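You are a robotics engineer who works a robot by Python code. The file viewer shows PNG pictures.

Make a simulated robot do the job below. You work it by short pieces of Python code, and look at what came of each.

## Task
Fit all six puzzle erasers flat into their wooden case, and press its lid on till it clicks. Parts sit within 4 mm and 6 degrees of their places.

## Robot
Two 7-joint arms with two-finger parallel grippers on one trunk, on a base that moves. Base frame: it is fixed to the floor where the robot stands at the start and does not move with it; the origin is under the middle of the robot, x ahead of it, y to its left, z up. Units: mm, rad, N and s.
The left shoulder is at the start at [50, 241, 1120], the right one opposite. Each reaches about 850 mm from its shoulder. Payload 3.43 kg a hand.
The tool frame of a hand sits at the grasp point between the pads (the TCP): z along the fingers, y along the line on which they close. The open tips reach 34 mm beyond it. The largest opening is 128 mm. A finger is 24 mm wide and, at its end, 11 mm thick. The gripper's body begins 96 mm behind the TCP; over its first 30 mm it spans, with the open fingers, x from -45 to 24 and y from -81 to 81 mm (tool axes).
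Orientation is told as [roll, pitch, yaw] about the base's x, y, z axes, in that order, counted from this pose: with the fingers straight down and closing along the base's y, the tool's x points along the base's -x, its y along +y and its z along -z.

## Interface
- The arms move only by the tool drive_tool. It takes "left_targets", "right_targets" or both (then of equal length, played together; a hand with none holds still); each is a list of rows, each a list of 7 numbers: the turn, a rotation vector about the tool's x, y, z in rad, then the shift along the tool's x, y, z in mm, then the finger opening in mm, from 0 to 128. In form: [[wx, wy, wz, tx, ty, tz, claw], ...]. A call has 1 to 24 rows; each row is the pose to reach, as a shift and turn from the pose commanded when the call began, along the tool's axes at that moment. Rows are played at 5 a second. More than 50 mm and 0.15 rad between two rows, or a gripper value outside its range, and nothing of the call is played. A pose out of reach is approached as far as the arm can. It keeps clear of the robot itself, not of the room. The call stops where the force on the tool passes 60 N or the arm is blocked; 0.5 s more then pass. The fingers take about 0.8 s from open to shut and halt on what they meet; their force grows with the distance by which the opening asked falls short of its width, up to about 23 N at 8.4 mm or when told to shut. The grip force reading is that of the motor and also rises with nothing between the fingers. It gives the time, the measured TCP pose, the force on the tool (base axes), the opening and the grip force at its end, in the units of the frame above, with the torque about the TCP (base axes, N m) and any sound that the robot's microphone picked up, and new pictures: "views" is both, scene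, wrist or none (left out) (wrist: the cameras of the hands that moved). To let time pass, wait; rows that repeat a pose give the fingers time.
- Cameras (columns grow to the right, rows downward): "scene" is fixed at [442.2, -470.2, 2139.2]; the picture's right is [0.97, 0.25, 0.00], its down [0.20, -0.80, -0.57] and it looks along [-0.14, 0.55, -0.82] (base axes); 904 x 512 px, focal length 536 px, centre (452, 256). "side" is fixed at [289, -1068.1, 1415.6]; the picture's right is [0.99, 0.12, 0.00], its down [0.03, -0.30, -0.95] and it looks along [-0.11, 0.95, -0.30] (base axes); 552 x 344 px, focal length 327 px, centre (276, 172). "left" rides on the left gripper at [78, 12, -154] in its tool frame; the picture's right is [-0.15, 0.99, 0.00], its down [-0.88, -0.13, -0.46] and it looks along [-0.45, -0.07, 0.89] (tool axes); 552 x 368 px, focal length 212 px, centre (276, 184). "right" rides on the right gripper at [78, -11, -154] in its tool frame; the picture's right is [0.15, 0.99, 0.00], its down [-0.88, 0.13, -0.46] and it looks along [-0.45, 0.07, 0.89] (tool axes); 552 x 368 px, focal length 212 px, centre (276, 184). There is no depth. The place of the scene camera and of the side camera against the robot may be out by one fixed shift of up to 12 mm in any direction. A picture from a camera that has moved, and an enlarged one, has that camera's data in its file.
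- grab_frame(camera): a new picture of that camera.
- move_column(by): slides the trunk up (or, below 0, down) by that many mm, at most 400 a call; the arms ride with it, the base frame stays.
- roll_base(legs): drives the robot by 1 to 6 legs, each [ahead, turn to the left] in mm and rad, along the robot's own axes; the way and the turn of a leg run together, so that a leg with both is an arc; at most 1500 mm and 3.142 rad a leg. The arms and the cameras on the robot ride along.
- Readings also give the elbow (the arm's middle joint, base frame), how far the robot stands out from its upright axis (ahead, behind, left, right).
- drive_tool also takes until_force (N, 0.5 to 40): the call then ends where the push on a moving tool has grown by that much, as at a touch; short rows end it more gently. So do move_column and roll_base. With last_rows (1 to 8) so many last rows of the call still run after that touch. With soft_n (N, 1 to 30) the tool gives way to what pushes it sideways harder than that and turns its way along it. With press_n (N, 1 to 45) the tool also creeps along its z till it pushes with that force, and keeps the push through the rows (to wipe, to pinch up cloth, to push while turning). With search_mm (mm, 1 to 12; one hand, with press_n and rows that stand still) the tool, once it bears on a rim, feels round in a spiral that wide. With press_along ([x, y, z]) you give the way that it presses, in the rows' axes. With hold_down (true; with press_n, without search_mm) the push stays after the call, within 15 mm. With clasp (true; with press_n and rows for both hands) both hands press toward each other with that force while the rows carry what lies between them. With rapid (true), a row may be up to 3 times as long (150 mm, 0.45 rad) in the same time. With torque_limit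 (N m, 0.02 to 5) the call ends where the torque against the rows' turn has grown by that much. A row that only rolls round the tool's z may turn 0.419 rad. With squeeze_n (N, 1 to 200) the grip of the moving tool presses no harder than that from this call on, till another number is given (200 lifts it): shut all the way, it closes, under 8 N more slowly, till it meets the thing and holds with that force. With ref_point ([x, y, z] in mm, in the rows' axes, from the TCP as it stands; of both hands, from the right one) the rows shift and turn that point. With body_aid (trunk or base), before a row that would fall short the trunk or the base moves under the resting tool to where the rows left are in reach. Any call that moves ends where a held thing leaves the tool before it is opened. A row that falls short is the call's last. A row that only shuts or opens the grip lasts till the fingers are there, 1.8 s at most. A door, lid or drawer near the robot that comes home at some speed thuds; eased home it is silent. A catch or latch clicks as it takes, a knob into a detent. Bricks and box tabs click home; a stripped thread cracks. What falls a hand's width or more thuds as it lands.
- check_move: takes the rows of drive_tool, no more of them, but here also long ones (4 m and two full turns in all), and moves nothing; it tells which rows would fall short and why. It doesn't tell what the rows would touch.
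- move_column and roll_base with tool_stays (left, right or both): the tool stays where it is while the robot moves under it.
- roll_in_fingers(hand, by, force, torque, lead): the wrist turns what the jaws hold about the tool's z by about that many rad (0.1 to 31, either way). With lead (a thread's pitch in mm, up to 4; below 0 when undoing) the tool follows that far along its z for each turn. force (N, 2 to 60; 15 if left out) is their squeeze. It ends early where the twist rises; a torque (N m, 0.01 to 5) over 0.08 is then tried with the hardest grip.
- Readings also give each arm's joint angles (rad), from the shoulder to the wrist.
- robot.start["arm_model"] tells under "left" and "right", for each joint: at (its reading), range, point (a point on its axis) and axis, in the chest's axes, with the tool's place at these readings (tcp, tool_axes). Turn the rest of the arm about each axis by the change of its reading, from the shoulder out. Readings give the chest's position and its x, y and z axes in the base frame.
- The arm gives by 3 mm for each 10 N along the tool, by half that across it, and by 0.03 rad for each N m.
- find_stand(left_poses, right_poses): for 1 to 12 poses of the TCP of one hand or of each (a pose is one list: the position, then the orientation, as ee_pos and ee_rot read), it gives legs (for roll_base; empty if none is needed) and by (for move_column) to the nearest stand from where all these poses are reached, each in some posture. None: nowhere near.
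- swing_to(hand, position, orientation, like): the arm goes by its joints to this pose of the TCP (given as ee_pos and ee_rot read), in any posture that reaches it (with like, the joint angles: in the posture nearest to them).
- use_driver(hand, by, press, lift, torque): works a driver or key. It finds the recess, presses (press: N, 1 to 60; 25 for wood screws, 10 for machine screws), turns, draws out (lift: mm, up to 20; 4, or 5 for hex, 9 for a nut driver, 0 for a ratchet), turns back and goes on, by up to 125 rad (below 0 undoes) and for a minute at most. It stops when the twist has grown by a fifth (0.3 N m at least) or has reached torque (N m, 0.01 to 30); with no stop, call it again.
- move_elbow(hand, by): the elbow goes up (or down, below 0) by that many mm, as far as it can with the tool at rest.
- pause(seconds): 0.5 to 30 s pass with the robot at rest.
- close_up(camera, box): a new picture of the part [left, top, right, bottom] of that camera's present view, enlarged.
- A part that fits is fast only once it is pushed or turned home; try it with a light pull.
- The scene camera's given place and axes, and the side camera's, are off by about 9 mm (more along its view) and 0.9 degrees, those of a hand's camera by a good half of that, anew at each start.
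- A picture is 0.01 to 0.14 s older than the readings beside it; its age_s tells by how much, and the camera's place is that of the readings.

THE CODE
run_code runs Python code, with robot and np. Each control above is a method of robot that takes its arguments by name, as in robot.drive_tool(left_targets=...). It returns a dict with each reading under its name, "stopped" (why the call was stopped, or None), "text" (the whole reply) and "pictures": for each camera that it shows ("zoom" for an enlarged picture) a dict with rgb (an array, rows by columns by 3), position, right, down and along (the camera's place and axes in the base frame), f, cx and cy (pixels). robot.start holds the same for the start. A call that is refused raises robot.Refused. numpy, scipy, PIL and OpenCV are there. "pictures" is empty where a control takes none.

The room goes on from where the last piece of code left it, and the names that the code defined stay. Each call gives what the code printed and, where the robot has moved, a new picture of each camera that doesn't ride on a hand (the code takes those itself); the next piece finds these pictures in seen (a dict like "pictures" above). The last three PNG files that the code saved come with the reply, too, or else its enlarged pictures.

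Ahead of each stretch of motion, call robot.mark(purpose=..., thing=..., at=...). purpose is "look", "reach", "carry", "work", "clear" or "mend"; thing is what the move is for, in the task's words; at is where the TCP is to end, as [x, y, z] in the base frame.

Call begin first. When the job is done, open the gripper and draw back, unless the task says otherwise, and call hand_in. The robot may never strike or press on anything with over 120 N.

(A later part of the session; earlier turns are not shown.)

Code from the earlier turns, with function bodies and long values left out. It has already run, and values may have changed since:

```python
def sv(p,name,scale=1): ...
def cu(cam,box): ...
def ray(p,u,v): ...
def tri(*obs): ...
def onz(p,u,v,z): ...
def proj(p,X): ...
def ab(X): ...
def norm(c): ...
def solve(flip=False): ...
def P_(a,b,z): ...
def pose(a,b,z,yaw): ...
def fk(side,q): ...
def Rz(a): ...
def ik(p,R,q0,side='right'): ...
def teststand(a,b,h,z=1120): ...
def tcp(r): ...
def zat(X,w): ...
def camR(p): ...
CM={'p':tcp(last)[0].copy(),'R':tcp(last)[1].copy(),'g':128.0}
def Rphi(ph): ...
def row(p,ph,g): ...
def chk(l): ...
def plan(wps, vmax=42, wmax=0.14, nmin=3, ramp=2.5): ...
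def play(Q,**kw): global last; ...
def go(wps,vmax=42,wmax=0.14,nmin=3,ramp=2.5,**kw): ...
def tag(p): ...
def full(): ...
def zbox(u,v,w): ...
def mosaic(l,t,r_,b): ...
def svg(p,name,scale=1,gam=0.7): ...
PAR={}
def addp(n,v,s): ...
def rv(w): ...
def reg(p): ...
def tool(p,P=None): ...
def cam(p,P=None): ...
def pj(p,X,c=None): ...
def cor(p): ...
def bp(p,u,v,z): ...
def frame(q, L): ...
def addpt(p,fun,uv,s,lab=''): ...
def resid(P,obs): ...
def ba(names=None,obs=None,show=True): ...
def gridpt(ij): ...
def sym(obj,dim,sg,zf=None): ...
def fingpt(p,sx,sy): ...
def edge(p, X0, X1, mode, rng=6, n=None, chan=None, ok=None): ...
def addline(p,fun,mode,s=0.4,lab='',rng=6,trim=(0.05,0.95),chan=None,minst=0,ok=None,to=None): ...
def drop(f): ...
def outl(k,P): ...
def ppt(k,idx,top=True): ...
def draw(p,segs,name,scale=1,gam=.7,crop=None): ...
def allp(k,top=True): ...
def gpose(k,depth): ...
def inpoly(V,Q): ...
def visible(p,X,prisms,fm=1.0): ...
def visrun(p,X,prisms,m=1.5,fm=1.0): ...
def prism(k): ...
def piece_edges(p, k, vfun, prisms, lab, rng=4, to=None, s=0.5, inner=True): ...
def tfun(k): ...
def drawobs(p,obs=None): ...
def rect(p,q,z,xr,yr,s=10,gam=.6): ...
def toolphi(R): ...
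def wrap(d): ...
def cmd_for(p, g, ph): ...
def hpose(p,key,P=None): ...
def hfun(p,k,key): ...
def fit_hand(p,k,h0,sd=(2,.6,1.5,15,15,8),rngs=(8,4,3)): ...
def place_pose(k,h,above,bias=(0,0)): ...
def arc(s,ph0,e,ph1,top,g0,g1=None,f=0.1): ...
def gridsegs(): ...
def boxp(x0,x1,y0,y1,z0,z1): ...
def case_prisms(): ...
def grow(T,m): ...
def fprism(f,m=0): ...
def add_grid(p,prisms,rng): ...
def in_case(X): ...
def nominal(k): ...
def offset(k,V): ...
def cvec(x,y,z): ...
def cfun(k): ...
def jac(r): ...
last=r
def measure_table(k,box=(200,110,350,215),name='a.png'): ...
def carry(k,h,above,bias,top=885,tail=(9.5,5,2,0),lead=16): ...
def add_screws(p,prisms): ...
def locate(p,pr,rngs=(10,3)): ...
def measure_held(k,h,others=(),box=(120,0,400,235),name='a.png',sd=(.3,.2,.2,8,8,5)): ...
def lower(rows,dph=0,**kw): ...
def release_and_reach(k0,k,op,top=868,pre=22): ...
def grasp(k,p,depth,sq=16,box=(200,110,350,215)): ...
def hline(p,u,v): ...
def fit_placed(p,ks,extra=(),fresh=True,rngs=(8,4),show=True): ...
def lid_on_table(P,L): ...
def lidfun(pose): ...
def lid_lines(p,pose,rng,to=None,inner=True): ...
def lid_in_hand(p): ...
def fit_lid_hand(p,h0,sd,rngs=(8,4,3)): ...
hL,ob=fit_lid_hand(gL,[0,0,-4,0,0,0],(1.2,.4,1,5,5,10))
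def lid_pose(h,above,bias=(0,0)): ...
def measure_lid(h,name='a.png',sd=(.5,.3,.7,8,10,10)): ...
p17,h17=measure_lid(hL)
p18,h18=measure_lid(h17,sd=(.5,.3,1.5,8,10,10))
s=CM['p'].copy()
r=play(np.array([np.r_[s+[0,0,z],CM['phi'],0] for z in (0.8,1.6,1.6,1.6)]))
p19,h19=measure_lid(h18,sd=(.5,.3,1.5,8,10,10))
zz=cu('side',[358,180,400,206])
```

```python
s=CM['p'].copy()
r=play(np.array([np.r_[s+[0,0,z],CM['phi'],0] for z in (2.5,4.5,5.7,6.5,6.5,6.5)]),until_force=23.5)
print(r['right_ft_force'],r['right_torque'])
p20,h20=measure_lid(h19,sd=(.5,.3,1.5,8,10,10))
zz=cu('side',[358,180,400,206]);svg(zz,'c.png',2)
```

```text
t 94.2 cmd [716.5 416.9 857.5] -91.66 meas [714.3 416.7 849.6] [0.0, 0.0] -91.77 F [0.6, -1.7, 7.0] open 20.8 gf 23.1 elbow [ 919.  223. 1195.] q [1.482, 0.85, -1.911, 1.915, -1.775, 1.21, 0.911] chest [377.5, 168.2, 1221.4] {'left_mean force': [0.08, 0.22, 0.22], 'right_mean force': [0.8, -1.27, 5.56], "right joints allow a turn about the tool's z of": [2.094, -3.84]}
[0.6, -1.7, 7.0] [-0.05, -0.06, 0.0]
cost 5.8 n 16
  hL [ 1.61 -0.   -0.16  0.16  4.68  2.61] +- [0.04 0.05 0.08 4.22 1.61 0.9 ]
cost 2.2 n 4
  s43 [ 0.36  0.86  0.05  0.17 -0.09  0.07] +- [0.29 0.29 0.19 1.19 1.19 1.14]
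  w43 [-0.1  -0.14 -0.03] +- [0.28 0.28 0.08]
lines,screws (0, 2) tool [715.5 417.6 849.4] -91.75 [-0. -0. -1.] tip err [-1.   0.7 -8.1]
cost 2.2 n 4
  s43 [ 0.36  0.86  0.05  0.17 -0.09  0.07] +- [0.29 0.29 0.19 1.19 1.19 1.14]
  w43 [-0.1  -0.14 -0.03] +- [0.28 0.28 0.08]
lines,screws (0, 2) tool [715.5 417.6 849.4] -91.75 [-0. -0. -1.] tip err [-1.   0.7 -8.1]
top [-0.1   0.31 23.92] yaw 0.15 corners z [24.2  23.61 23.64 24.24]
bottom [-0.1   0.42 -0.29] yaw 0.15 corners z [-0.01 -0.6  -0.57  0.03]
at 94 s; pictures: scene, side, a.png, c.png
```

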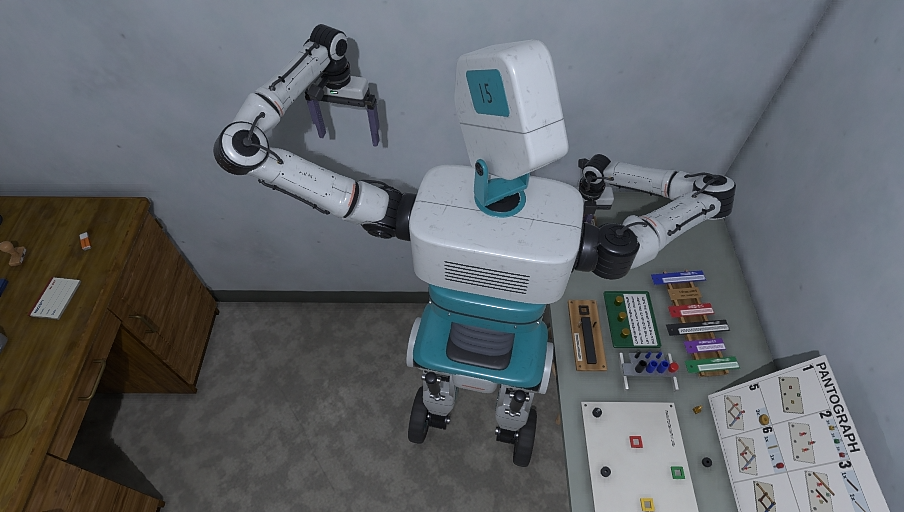

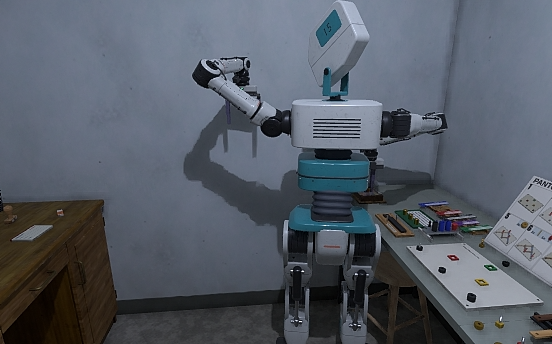

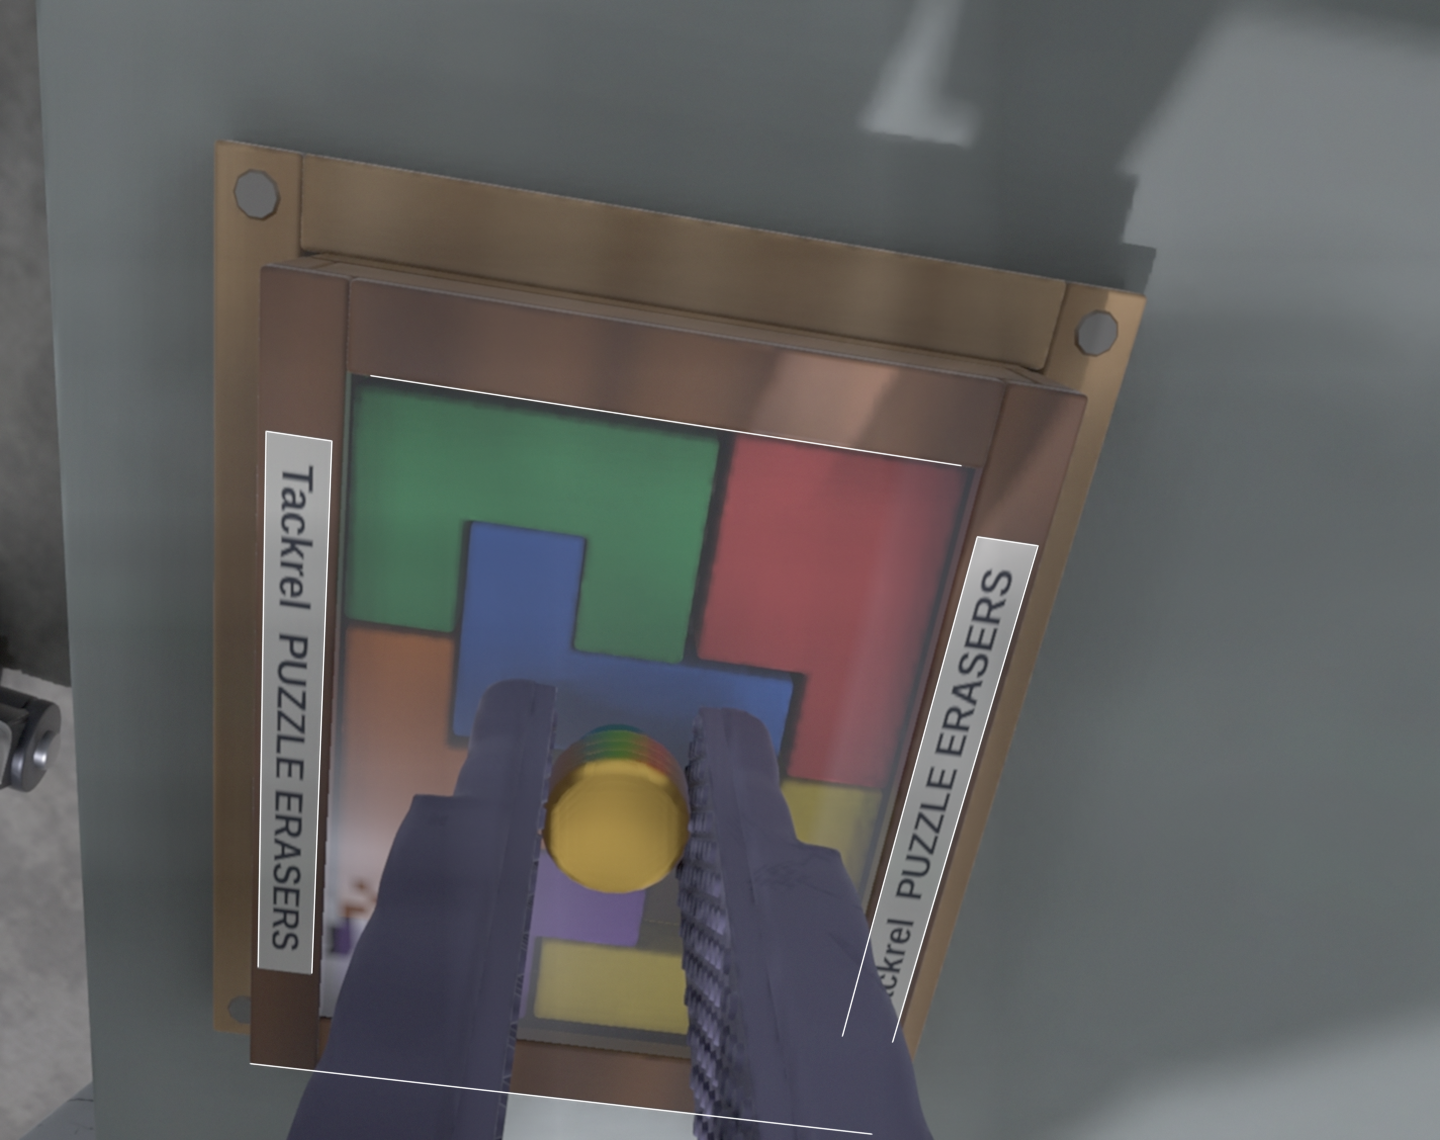

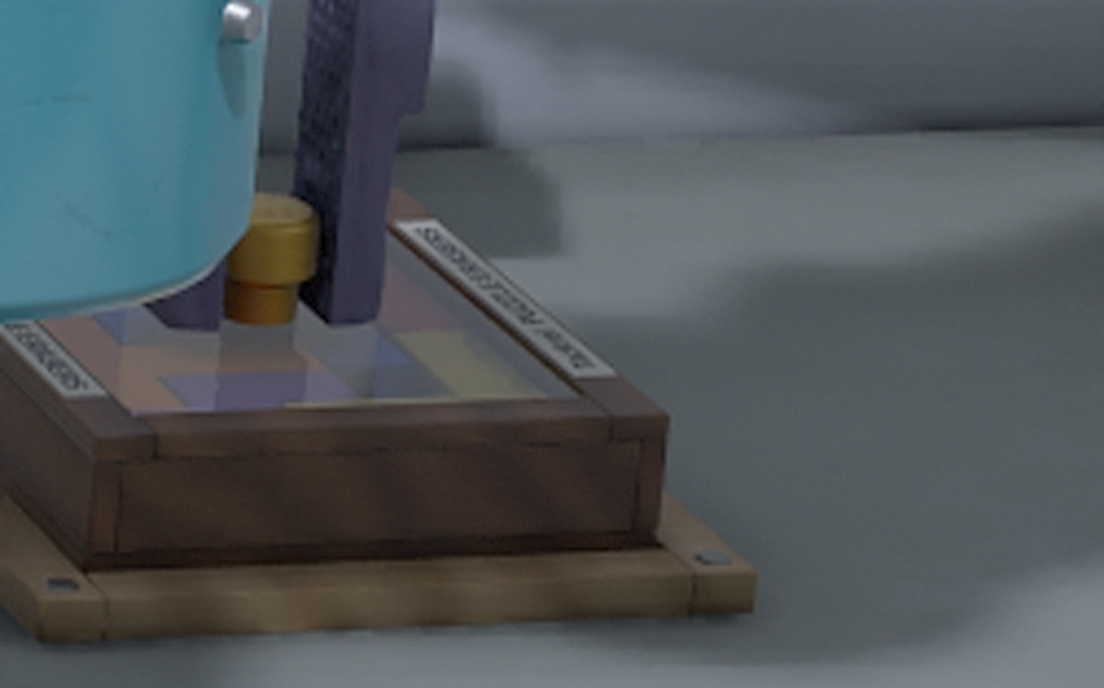

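```python
s=CM['p'].copy()
r=play(np.array([np.r_[s+[0,0,z],CM['phi'],0] for z in (2.0,3.5,4.4,4.4,4.4)]),until_force=10.5)
print(r['right_ft_force'],r['right_torque'])
p21,h21=measure_lid(h20,sd=(.5,.3,1.5,8,10,10))
zz=cu('side',[358,180,400,206]);svg(zz,'c.png',2)
```

```text
t 95.4 cmd [716.5 416.9 861.9] -91.66 meas [714.9 416.5 849.1] [-0.002, 0.0] -91.65 F [1.2, 0.0, -5.1] open 20.8 gf 23.0 elbow [ 917.  223. 1194.] q [1.482, 0.853, -1.909, 1.92, -1.773, 1.211, 0.911] chest [378.4, 169.1, 1220.2] {'left_mean force': [-0.46, -0.3, 0.25], 'right_mean force': [0.38, -0.13, -4.87], "right joints allow a turn about the tool's z of": [2.094, -3.84]}
[1.2, 0.0, -5.1] [0.02, -0.01, 0.02]
cost 5.7 n 16
  hL [ 1.61 -0.02 -0.17  0.34  5.1   2.59] +- [0.04 0.05 0.08 4.22 1.61 0.9 ]
cost 3.0 n 4
  s44 [-0.23  0.99  0.44  0.27  0.05  0.02] +- [0.29 0.29 0.19 1.19 1.19 1.14]
  w44 [-0.   -0.19 -0.01] +- [0.28 0.28 0.08]
lines,screws (0, 2) tool [716.1 417.1 850. ] -91.71 [-0.001 -0.002 -1.   ] tip err [ -0.5   0.2 -11.9]
cost 3.0 n 4
  s44 [-0.23  0.99  0.44  0.27  0.05  0.02] +- [0.29 0.29 0.19 1.19 1.19 1.14]
  w44 [-0.   -0.19 -0.01] +- [0.28 0.28 0.08]
lines,screws (0, 2) tool [716.1 417.1 850. ] -91.71 [-0.001 -0.002 -1.   ] tip err [ -0.5   0.2 -11.9]
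top [ 0.43 -0.19 24.51] yaw 0.18 corners z [24.7  24.22 24.33 24.8 ]
bottom [ 0.41 -0.11  0.3 ] yaw 0.18 corners z [0.49 0.01 0.12 0.59]
at 95 s; pictures: scene, side, a.png, c.png
```

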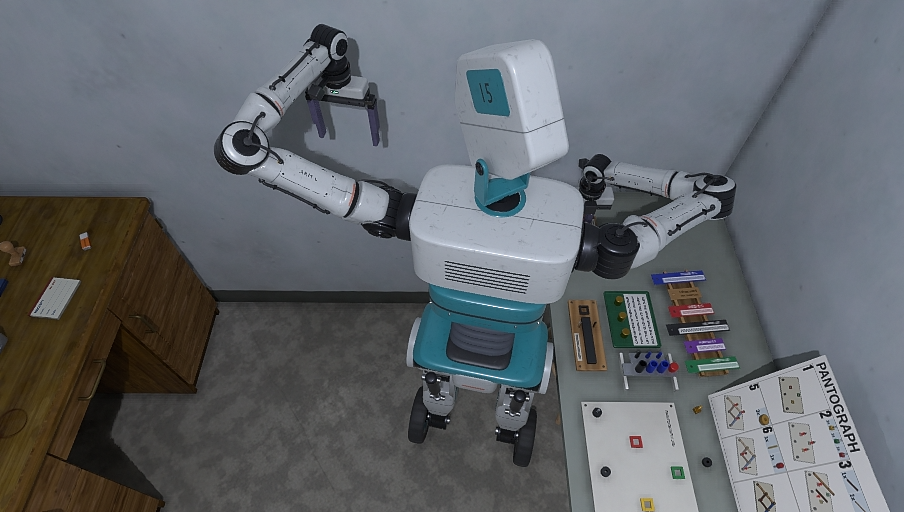

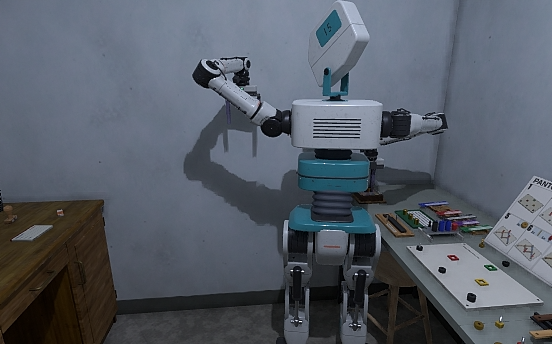

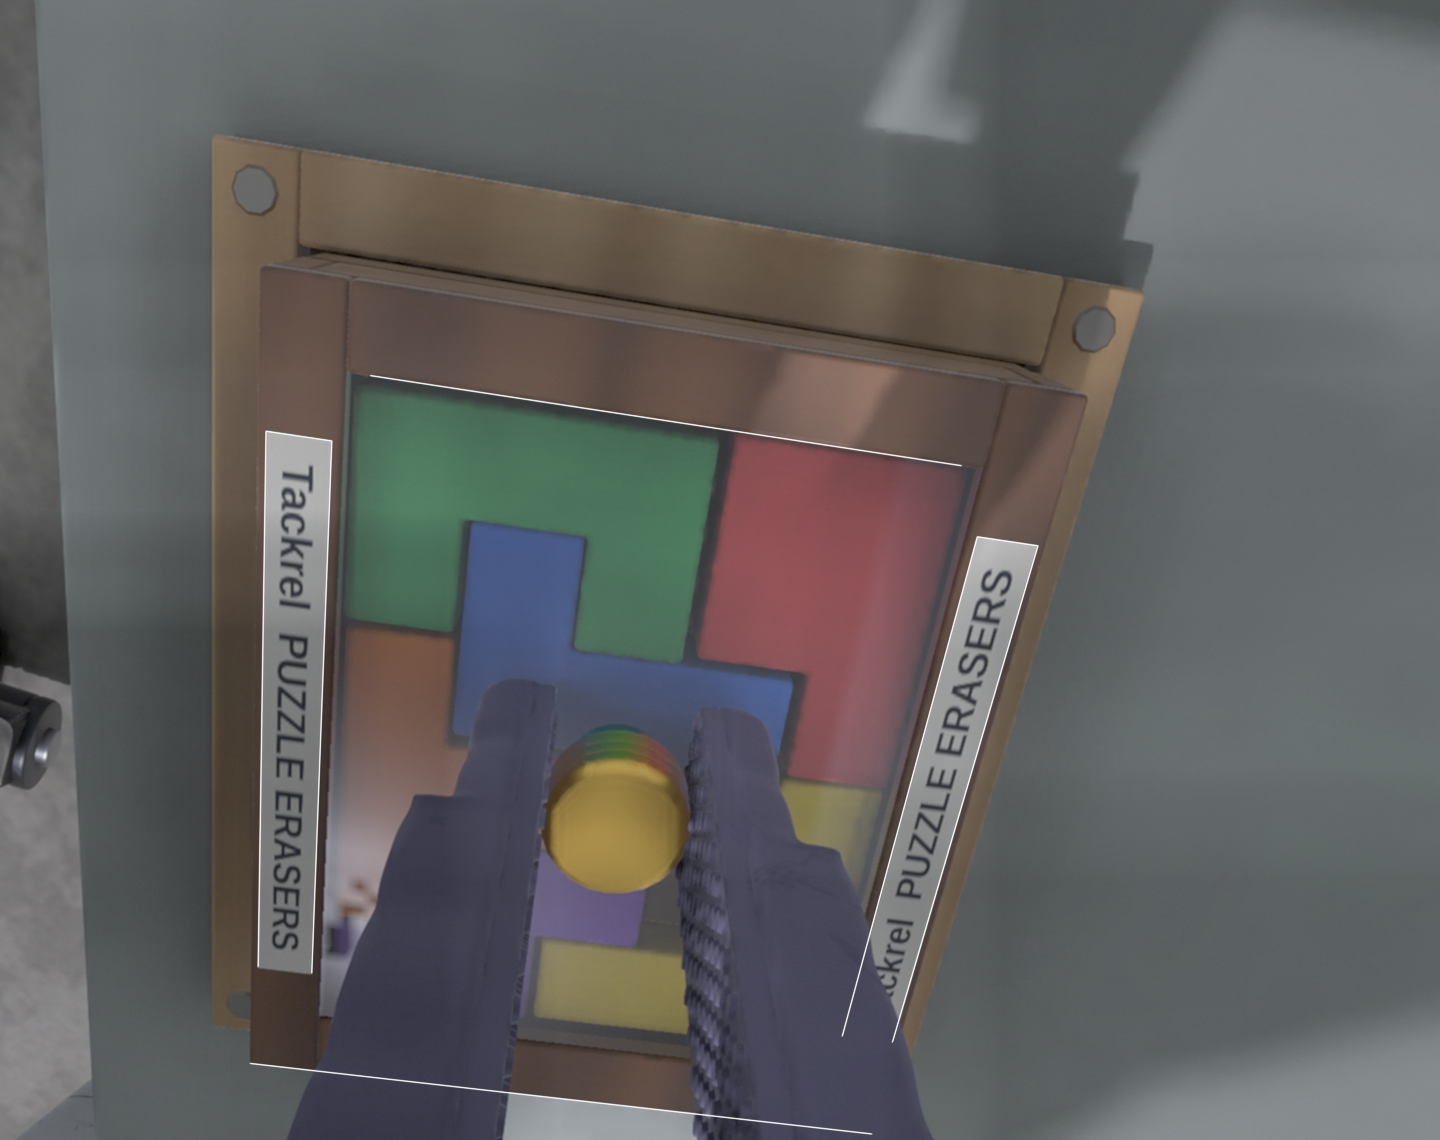

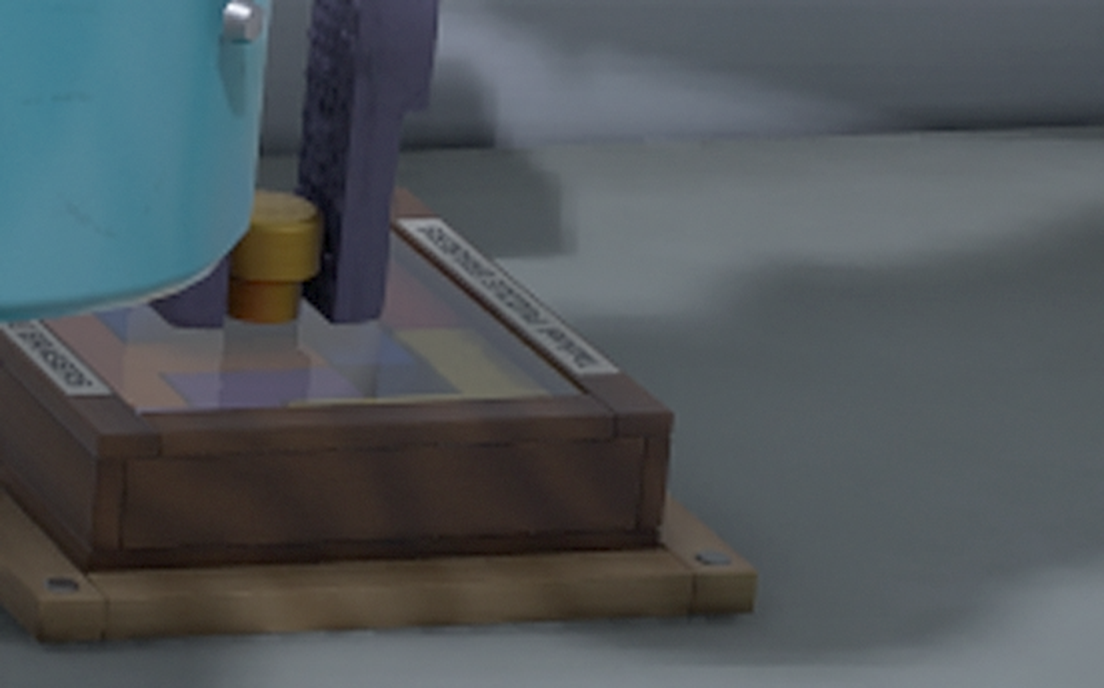

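```python
CM['p'][2]=851.5
s=CM['p'].copy();ph=CM['phi'];e=s+P_(25,-10,125)
robot.mark(purpose='clear',thing='lid of the wooden case',at=e.tolist())
play(np.array([np.r_[s-[0,0,2.2],ph,0],np.r_[s-[0,0,2.2],ph,40]]))
s=CM['p'].copy()
go([(s+[0,0,32],ph,55),(e,ph,90)])
p22=mosaic(170,30,370,190)
zz=cu('side',[358,180,400,206]);svg(zz,'c.png',2)
for k in 'VSTZUP': addp('c'+k,PAR['c'+k]*[1,1,1,0],[.8,.8,.8,.05])
q=PAR['case'];addp('lid2',[q[0],q[1],q[2]+24,q[3]-90],[1,1,1.5,1]);pose2=lambda P,L:frame(P['lid2'],L)
locate(p22,[fprism(lidfun(pose2),1.0)])
for r_ in (5,3):
    ob=[];lid_lines(p22,pose2,r_,ob,False);ba(['lid2'],ob,show=False)
print('lid against case',PAR['lid2']-q-[0,0,24,-90])
draw(p22,[(cfun(o)(PAR)[0],(0,255,255)) for o in 'VSTZUP'],'a.png');svg(p22,'b.png')
```

```text
t 96.7 cmd [716.5 416.9 849.3] -91.66 meas [715.7 417.3 848.7] [0.0, 0.0] -91.65 F [-0.4, 0.5, 1.2] open 39.8 gf 0.0 elbow [ 916.  223. 1195.] q [1.48, 0.852, -1.909, 1.916, -1.775, 1.211, 0.909] chest [378.2, 168.8, 1220.2] {"right joints allow a turn about the tool's z of": [2.094, -3.84]}
t 98.7 cmd [741.5 406.9 976.5] -91.66 meas [740.6 405.8 976.2] [-0.002, 0.002] -91.65 F [0.1, 0.5, 0.6] open 91.1 gf 0.0 elbow [ 938.  181. 1245.] q [1.728, 1.004, -1.789, 2.037, -1.534, 1.454, 0.82] chest [378.2, 168.8, 1220.5] {"right joints allow a turn about the tool's z of": [2.094, -3.84]}
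cost 5.0 n 4
  s46 [ 0.3   1.33 -0.07  0.73 -0.2  -0.15] +- [0.35 0.34 0.38 1.15 1.14 1.14]
  w46 [-0.11 -0.22  0.02] +- [0.28 0.28 0.09]
lines,screws (0, 2) tool [741.7 406.8 976.3] -91.65 [-0.001  0.001 -1.   ] tip err [ 0.1 -0.  -0.2]
lid against case [ 0.401  0.106 -0.085  0.211]
at 99 s; pictures: scene, side, c.png, a.png, b.png
```

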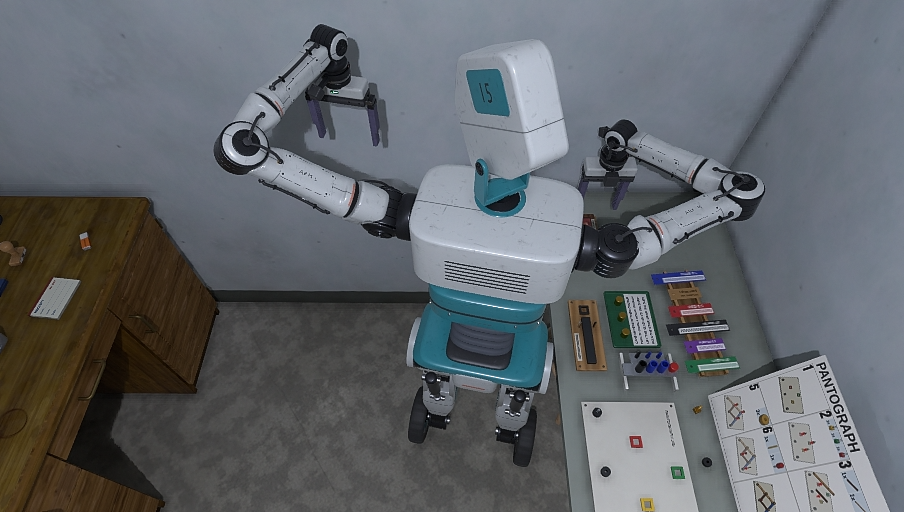

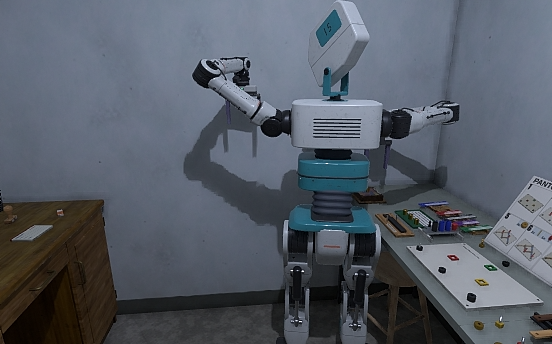

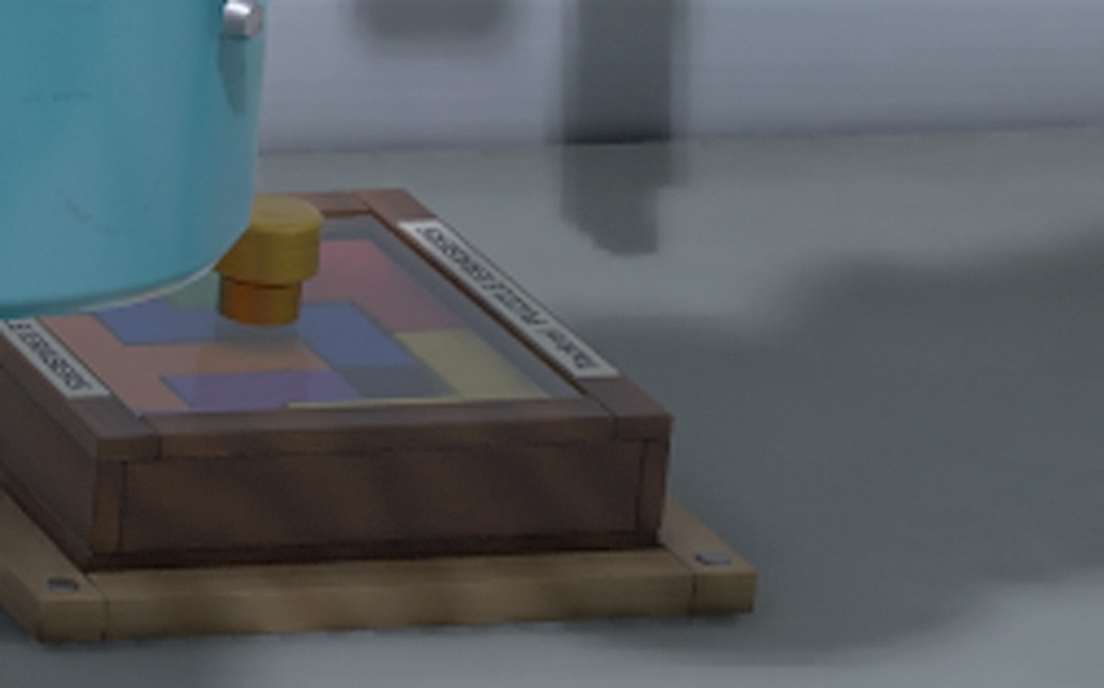

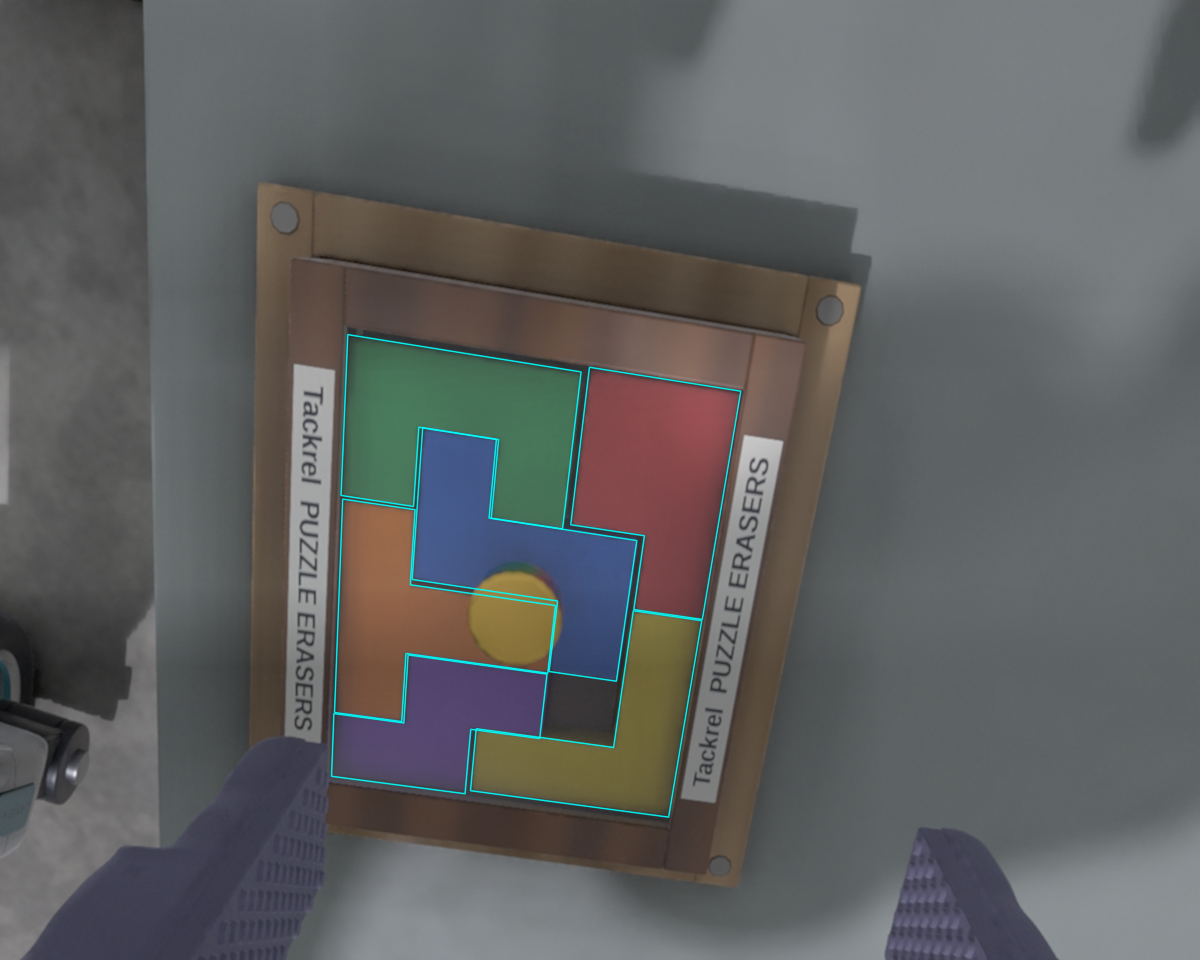

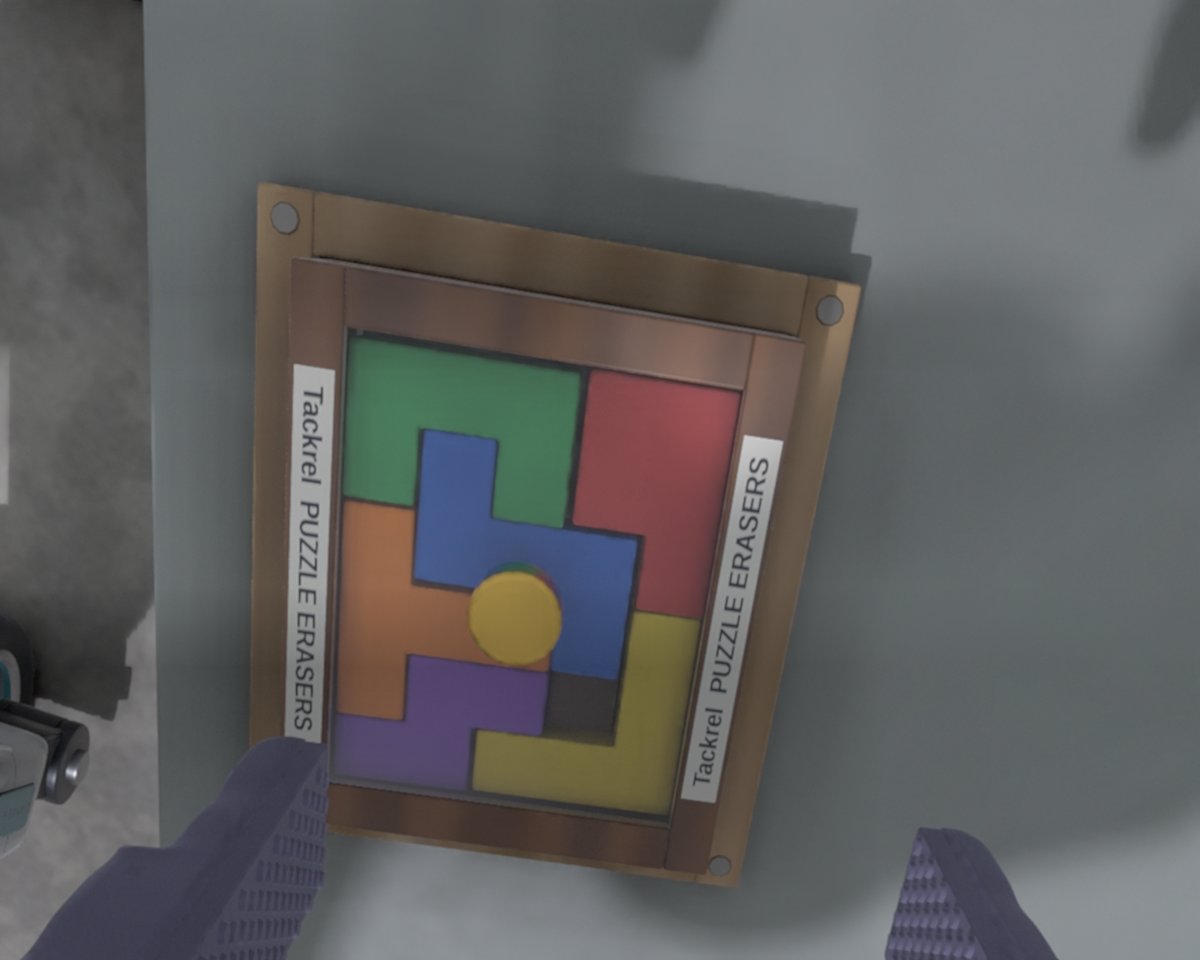

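Request:
hand_in()

```text
Handed in.
```

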